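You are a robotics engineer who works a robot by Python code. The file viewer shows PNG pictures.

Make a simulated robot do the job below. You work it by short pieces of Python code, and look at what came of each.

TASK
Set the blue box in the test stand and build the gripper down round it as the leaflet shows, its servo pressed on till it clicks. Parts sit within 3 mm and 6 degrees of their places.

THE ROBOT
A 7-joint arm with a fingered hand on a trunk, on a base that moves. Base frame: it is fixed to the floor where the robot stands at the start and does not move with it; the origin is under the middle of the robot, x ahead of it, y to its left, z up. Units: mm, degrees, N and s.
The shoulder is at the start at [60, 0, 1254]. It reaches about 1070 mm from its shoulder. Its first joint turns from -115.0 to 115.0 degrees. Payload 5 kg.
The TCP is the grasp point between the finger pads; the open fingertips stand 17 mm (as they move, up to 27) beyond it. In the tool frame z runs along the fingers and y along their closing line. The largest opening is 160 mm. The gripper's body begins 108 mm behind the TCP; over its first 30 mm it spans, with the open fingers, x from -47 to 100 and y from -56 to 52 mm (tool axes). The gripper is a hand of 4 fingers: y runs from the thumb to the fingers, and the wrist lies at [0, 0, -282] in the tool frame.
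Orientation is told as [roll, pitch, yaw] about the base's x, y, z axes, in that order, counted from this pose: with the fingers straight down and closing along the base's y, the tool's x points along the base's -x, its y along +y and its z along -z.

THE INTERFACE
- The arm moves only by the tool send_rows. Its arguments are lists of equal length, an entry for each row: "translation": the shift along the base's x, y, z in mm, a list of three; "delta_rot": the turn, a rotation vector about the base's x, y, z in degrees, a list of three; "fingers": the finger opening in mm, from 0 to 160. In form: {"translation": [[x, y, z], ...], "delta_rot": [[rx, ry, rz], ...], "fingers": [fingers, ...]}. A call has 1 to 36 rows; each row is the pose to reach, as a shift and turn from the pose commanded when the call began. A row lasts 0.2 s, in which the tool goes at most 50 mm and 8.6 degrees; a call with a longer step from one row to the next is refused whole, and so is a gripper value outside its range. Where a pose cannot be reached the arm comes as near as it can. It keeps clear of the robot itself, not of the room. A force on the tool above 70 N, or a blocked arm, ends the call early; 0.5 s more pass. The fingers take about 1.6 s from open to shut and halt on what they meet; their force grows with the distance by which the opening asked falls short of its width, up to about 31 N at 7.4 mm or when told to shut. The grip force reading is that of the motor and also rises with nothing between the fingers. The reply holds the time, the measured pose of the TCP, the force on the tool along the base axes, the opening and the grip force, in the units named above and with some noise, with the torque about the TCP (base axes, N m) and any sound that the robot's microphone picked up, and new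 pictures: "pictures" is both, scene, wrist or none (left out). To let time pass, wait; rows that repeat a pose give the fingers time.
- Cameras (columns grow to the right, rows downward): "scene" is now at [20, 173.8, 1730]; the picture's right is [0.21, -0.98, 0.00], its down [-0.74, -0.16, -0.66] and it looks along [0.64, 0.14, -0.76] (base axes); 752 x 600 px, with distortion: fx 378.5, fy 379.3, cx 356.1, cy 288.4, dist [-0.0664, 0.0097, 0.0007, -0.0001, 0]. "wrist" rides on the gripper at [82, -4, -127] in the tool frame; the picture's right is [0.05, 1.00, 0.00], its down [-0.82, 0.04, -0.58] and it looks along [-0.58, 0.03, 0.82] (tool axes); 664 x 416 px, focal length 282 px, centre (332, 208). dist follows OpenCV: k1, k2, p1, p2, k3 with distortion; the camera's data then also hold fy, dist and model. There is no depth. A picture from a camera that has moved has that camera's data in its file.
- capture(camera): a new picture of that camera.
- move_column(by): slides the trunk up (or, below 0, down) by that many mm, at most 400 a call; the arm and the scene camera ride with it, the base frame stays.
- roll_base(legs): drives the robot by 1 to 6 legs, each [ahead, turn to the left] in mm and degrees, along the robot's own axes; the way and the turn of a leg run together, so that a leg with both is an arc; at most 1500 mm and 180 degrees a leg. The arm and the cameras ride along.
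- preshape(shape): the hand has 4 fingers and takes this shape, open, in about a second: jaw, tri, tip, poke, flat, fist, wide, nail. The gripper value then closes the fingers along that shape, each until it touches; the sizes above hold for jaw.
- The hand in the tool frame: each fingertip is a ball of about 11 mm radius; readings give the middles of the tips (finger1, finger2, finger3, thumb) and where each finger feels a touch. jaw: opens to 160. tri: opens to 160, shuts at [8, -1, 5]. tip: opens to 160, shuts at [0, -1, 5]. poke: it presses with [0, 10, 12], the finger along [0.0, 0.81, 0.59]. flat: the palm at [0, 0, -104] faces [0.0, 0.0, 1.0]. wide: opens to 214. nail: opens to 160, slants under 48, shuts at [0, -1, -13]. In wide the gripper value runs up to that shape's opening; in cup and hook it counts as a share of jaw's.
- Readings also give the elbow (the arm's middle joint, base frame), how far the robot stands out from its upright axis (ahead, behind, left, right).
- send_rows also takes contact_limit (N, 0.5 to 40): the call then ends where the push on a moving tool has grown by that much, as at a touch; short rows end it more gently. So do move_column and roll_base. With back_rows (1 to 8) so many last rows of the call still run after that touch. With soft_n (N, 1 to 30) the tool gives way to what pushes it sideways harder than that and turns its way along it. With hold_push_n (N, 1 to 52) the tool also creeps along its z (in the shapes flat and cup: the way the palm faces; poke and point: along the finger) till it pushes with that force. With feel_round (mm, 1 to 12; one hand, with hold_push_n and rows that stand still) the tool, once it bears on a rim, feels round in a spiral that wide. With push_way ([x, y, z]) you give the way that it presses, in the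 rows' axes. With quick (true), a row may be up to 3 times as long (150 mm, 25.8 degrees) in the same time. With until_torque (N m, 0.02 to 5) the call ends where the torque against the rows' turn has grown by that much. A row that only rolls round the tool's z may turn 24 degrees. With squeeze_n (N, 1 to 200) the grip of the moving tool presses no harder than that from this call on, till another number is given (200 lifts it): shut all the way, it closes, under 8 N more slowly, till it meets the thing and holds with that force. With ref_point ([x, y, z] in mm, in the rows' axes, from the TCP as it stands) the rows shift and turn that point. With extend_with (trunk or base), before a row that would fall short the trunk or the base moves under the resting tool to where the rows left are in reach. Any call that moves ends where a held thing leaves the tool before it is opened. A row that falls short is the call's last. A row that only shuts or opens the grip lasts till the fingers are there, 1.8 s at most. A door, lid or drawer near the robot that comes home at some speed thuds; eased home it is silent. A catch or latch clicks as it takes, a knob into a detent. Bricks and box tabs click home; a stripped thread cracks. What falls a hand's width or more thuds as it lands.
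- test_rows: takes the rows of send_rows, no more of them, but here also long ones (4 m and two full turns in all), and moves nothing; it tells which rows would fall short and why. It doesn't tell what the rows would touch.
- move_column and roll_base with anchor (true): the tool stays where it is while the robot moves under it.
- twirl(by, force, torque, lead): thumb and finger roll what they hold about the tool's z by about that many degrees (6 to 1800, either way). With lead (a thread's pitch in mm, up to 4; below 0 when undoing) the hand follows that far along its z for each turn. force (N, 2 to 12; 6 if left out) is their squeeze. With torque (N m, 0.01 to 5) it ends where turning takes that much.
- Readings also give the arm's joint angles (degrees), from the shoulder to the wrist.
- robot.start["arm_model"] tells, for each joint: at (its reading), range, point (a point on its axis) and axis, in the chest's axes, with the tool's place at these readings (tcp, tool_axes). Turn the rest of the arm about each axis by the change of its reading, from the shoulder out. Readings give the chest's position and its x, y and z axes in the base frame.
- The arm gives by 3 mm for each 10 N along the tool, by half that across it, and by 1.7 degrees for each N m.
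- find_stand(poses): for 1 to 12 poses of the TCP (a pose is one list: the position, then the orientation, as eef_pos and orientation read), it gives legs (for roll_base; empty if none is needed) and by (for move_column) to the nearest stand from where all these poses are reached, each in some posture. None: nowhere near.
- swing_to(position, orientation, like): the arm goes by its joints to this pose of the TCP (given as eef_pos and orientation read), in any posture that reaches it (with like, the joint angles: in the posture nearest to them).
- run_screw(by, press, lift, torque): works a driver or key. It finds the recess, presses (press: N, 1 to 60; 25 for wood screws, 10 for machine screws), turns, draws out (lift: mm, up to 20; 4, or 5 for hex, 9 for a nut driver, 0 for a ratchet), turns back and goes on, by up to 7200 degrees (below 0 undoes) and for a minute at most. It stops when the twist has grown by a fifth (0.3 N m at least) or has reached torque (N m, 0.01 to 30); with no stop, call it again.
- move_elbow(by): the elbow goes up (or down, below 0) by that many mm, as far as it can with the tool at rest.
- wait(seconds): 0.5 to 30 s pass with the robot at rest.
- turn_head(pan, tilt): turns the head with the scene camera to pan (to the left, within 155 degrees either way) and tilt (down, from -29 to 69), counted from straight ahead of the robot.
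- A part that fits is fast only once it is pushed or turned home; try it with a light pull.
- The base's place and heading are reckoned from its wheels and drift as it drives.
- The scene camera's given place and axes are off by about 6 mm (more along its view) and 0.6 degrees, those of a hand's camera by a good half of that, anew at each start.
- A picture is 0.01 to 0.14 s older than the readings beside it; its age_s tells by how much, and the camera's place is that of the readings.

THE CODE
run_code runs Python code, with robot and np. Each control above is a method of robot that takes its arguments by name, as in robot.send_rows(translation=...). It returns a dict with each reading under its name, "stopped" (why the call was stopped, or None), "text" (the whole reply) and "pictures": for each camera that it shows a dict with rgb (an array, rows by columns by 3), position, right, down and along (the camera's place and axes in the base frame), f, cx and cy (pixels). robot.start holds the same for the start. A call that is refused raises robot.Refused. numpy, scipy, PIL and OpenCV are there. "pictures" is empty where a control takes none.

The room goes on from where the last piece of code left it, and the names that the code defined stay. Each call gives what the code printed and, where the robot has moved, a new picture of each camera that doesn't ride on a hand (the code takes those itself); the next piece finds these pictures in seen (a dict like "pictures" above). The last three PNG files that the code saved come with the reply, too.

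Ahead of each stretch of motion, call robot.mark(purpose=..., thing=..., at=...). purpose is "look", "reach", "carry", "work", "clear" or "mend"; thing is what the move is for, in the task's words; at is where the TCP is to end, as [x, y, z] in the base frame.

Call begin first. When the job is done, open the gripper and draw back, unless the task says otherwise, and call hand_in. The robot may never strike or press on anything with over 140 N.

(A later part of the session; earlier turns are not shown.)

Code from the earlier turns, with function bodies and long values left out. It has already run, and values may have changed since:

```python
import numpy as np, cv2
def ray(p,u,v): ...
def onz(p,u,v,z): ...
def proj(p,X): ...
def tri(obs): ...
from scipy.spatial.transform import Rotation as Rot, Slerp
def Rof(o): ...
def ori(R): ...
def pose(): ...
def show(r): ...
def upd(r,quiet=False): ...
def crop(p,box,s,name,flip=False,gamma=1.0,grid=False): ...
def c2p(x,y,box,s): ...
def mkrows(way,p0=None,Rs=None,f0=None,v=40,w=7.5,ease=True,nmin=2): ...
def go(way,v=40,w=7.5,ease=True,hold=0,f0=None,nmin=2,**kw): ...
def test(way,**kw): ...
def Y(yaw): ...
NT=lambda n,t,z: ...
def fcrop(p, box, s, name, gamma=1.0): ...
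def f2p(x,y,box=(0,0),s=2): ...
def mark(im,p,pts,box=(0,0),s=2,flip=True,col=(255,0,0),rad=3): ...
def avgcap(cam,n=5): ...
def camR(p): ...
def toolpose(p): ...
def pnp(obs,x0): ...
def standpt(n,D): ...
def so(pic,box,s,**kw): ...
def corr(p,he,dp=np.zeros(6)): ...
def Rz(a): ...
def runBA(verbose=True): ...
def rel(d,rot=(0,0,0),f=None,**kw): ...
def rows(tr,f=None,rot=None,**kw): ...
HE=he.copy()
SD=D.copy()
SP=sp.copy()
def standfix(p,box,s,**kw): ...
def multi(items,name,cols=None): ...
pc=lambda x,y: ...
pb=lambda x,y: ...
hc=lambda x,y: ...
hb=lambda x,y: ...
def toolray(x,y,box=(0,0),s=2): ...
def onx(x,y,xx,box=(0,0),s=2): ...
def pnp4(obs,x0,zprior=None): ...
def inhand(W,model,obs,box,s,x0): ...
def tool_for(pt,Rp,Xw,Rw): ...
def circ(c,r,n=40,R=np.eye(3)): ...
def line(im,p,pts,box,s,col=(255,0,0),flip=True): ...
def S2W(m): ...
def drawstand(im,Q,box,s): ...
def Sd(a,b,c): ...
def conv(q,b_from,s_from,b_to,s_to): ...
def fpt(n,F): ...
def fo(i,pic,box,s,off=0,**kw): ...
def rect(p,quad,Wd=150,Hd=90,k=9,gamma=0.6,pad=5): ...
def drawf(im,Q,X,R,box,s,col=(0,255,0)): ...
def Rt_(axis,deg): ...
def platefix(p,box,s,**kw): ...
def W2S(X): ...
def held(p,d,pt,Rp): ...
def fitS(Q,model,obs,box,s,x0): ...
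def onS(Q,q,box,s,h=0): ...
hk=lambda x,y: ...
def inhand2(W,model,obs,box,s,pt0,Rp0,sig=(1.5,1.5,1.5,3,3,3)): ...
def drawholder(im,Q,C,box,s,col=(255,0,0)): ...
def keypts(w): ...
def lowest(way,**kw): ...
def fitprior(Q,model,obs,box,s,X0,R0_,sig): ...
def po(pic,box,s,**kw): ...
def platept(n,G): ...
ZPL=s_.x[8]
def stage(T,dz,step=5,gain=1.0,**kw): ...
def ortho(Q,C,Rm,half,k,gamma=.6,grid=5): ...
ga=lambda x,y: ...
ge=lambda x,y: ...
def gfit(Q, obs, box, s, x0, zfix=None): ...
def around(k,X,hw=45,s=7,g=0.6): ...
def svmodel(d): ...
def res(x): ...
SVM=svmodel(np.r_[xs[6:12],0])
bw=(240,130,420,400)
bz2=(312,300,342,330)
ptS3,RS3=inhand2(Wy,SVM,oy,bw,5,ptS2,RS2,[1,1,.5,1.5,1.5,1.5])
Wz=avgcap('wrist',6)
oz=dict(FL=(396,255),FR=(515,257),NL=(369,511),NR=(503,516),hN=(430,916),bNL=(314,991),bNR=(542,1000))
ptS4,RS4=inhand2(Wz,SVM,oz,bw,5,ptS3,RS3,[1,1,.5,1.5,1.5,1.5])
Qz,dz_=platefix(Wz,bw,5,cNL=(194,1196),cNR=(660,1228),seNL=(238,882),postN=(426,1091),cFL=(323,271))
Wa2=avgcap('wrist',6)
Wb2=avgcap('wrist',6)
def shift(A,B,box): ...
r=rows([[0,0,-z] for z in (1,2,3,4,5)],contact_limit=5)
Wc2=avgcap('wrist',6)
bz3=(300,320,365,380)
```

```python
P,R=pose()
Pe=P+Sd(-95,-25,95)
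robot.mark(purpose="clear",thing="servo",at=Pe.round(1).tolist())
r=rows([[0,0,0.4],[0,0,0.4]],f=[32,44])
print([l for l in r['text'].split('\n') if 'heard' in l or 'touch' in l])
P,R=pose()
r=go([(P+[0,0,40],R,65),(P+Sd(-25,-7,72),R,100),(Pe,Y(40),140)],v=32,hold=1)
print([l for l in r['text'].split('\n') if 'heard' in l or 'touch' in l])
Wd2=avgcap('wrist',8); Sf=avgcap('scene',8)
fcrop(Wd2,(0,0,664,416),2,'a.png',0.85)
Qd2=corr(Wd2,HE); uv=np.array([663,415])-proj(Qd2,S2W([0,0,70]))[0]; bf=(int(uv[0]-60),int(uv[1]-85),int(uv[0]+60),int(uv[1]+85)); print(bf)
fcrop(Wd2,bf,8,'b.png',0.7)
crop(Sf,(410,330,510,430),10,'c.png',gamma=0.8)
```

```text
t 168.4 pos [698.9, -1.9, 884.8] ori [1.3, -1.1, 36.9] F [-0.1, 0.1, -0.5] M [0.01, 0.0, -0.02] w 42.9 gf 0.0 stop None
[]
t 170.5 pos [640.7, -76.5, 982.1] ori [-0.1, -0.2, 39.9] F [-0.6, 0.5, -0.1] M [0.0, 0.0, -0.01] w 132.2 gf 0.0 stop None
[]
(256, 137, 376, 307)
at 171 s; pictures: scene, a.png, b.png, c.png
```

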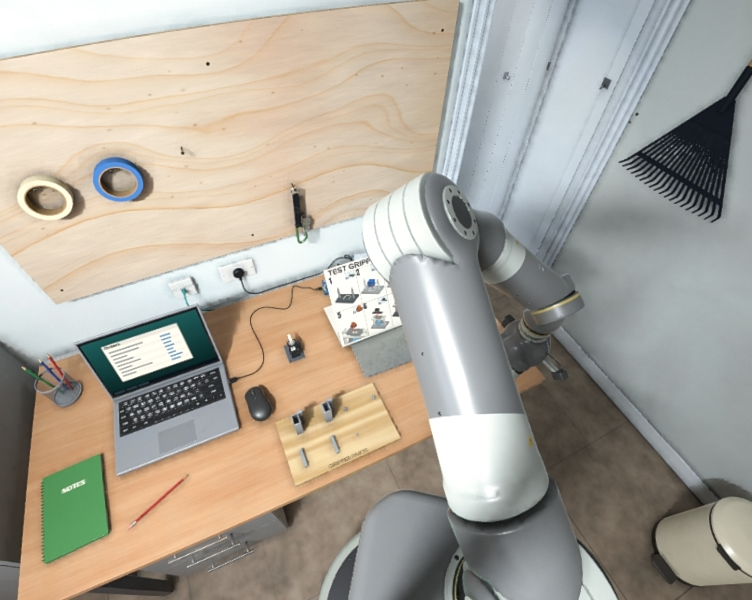

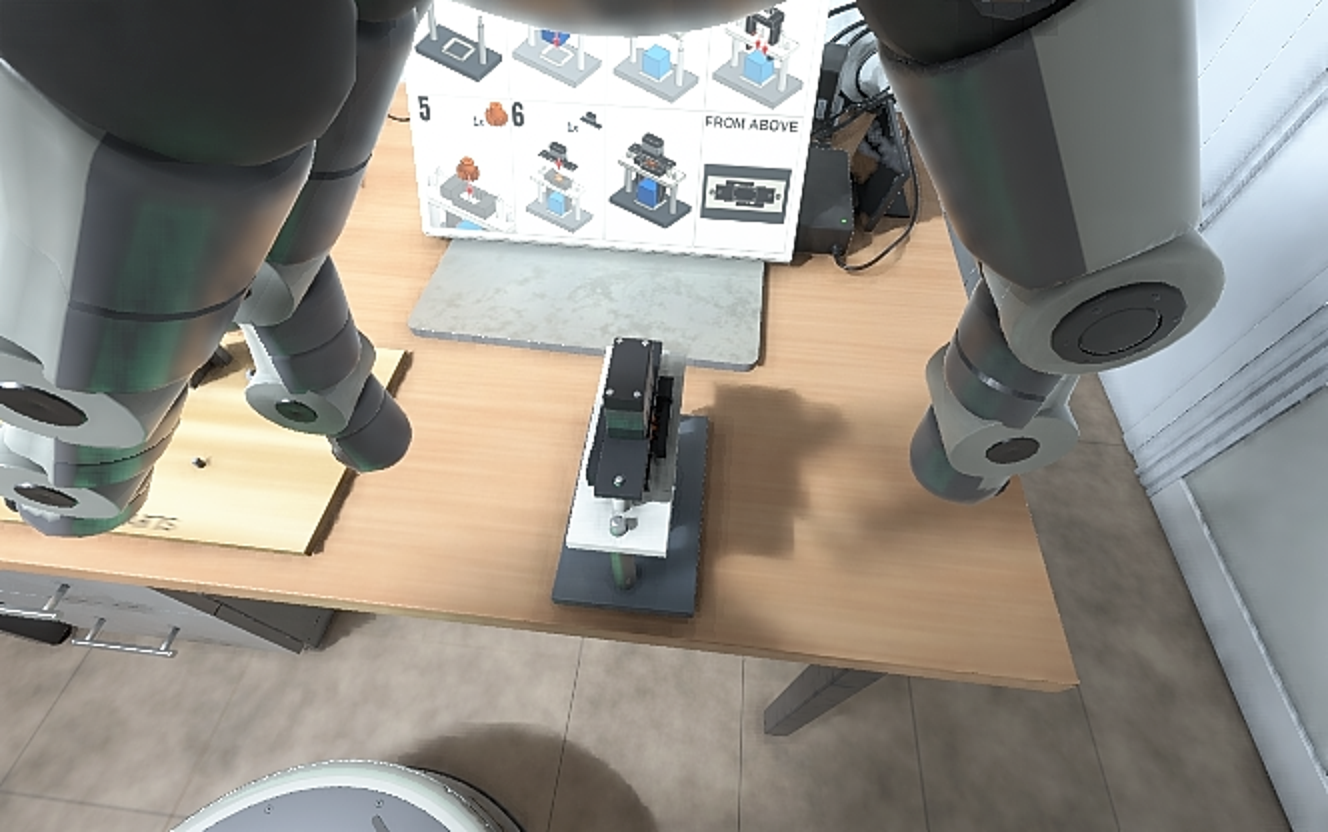

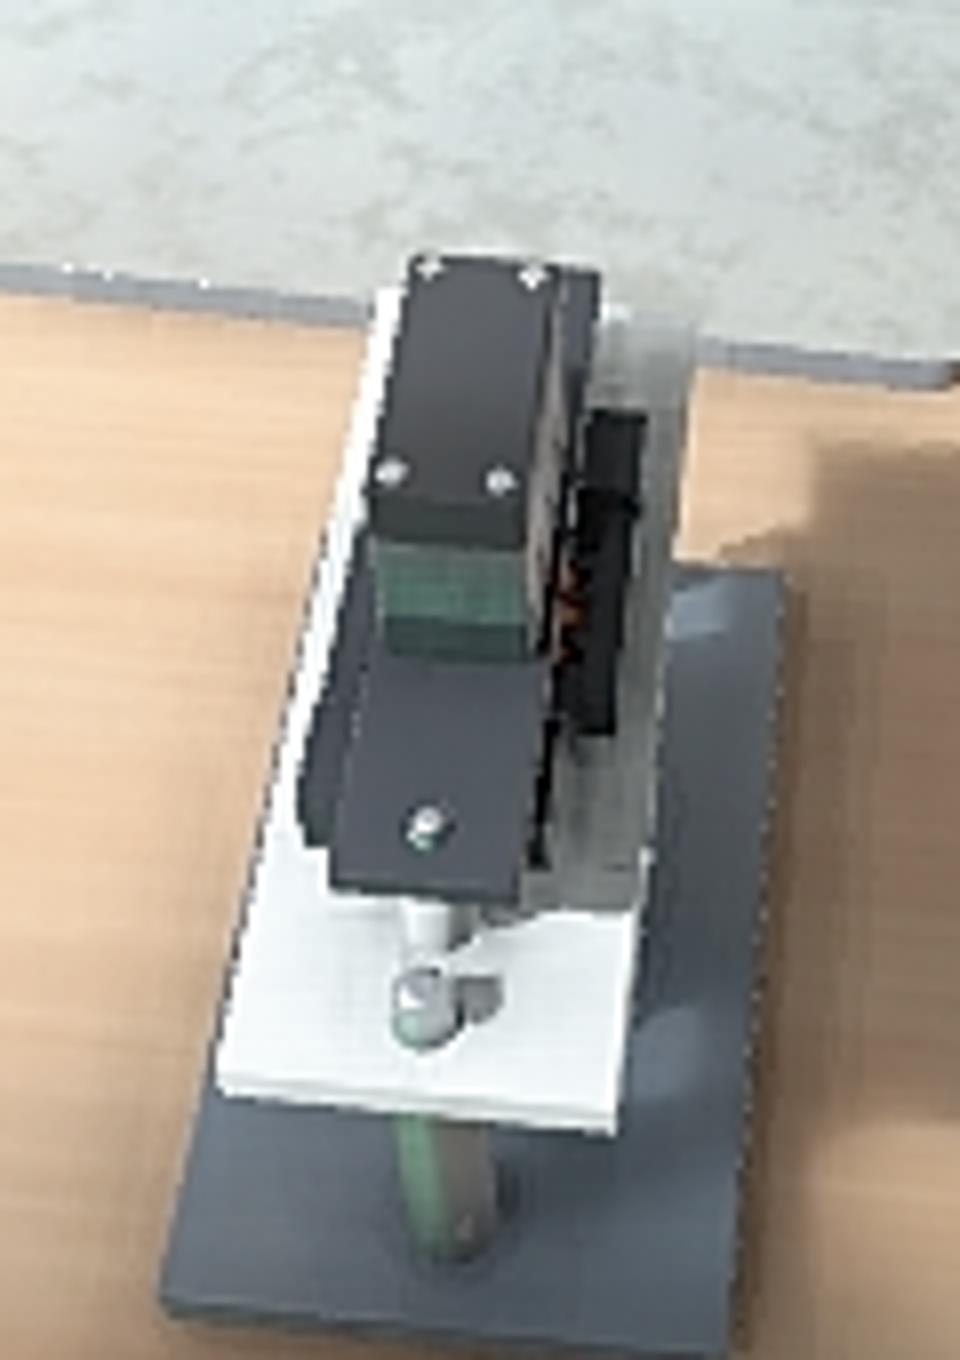

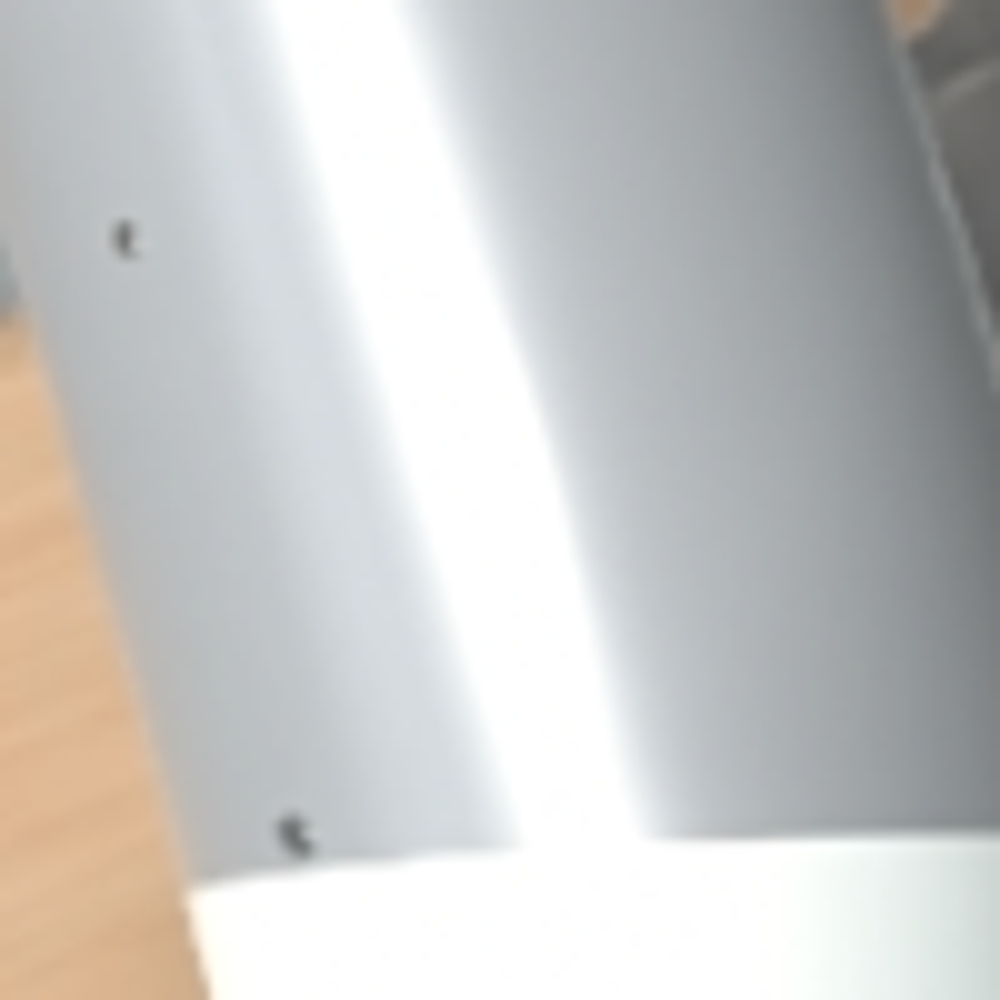

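```python
Qf,df=platefix(Wd2,bf,8,cNL=(216,1078),cNR=(617,1110),cFL=(378,290),cFR=(697,320),postN=(420,988))
of_=dict(FL=(429,266),FR=(533,274),NL=(390,472),NR=(500,480),hN=(427,829),bNL=(330,878),bNR=(519,890),bFR=(602,272))
Xf,Rf=fitprior(Qf,SVM,of_,bf,8,S2W([0,0,ZPL+26]),Rz(SP[3]),[3,3,3,3,3,3])
print('servo',W2S(Xf)-[0,0,ZPL],Rot.from_matrix(Rz(-SP[3])@Rf).as_euler('xyz',degrees=True))
print('far head outer right corner',onS(Qf,(646,413),bf,8,13.2),' near head outer-left top',onS(Qf,(297,803),bf,8,13.2),' near head bottom',onS(Qf,(308,846),bf,8,0), onS(Qf,(550,870),bf,8,0))
print('stand base corners',[W2S(onz(Qf,*f2p(*q,bf,8),SP[2])).round(1) for q in [(161,1298),(785,571)]],SD)
im=fcrop(Wd2,bf,8,None,0.7)
for sg in(-1,1):
    pts=np.array([[-35.4,20.3,13.2],[-35.4,-13.6,13.2],[-19.8,-13.6,13.2],[-19.8,20.3,13.2],[-35.4,20.3,13.2]])*[-sg,-sg,1]+[0,0,ZPL]
    line(im,Qf,S2W(pts),bf,8,(255,255,0))
line(im,Qf,S2W(np.array([[52.5,11.9,26],[52.5,-11.9,26],[-52.5,-11.9,26],[-52.5,11.9,26],[52.5,11.9,26]])+[0,0,ZPL]),bf,8,(0,255,255))
im.save('a.png')
S00=robot.start['pictures']['scene']
multi([crop(S00,(0,0,752,600),1.25,None),crop(Sf,(0,0,752,600),1.25,None)],'b.png')
```

```text
dp [-1.11, -2.08, 2.36, 0.02, -0.04, -0.16] res [0.0, 0.1, 0.0, -0.6, -0.1, -0.3, 0.1, 0.5, -0.1, 0.3]
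fit [702.7  -1.4 856.4] [-0.2  0.3 36.9] rms px 0.2
servo [ 0.6 -0.3 26.6] [-0.2  0.3 -0.1]
far head outer right corner [ 37.  -20.6  13.2]  near head outer-left top [-34.7  20.2  13.2]  near head bottom [-34.2  20.2   0. ] [-34.6 -13.8   0. ]
stand base corners [array([-75.4,  45.1,   0. ]), array([ 74.5, -45.8,   0. ])] [150.   89.8  25.3   6.4  58.7  90.1  70.3]
at 171 s; pictures: a.png, b.png
```

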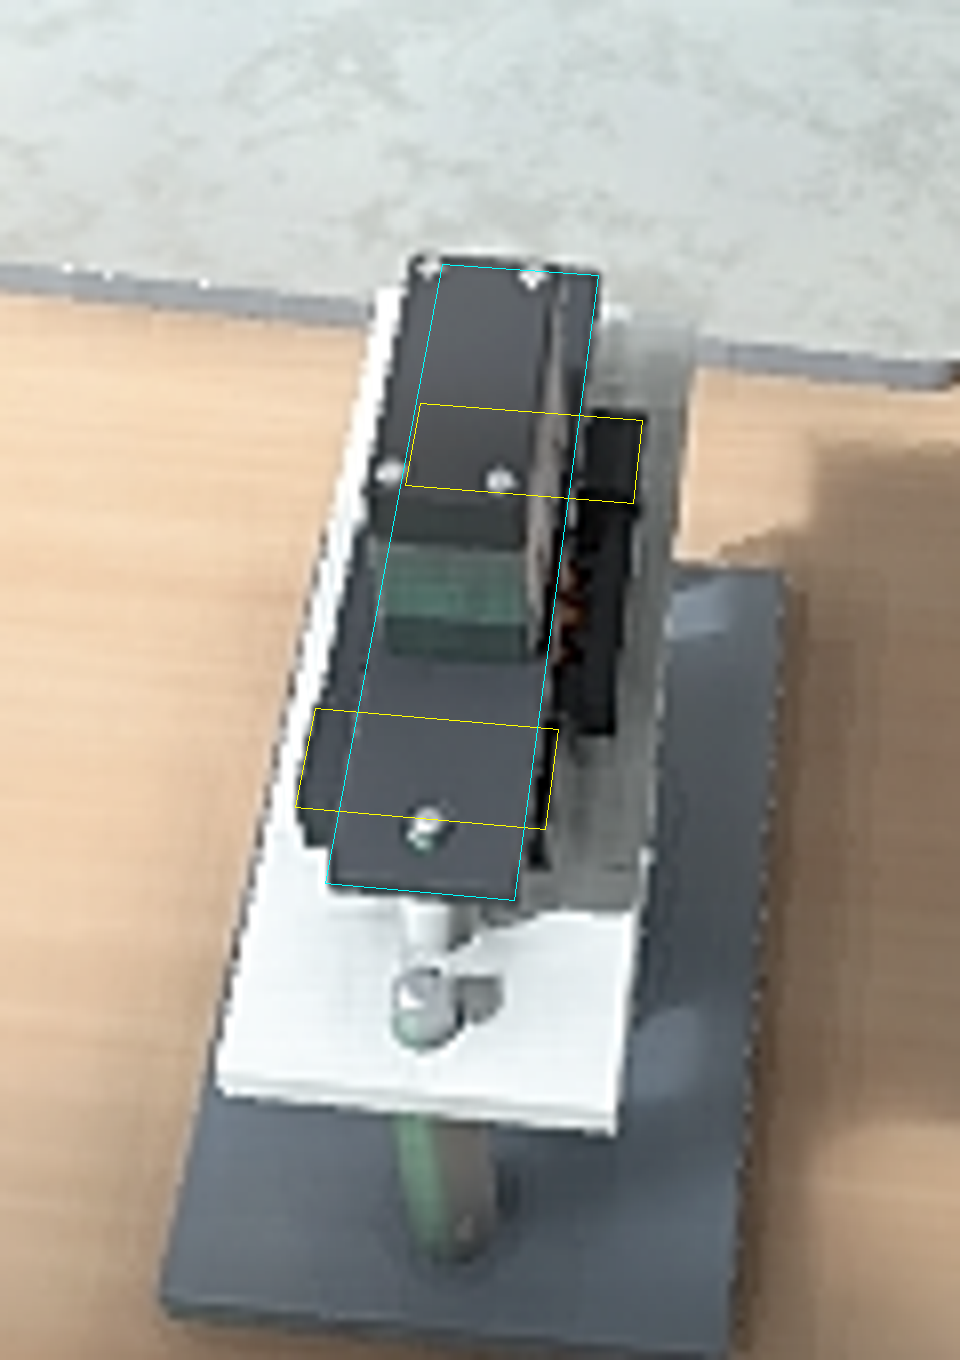

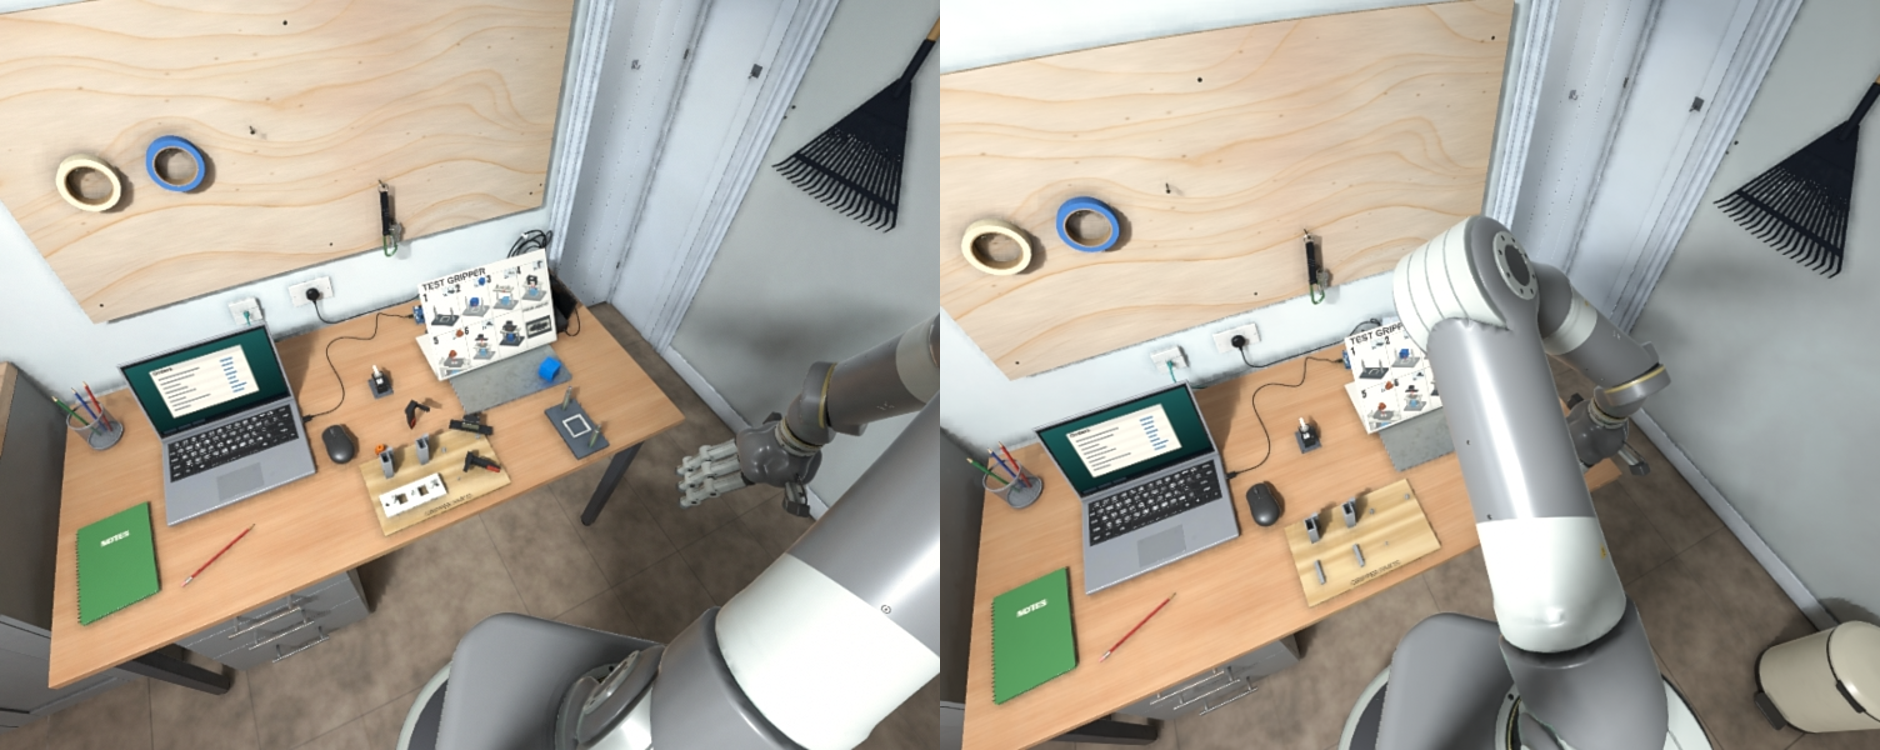

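Request:
hand_in()

```text
Handed in.
```

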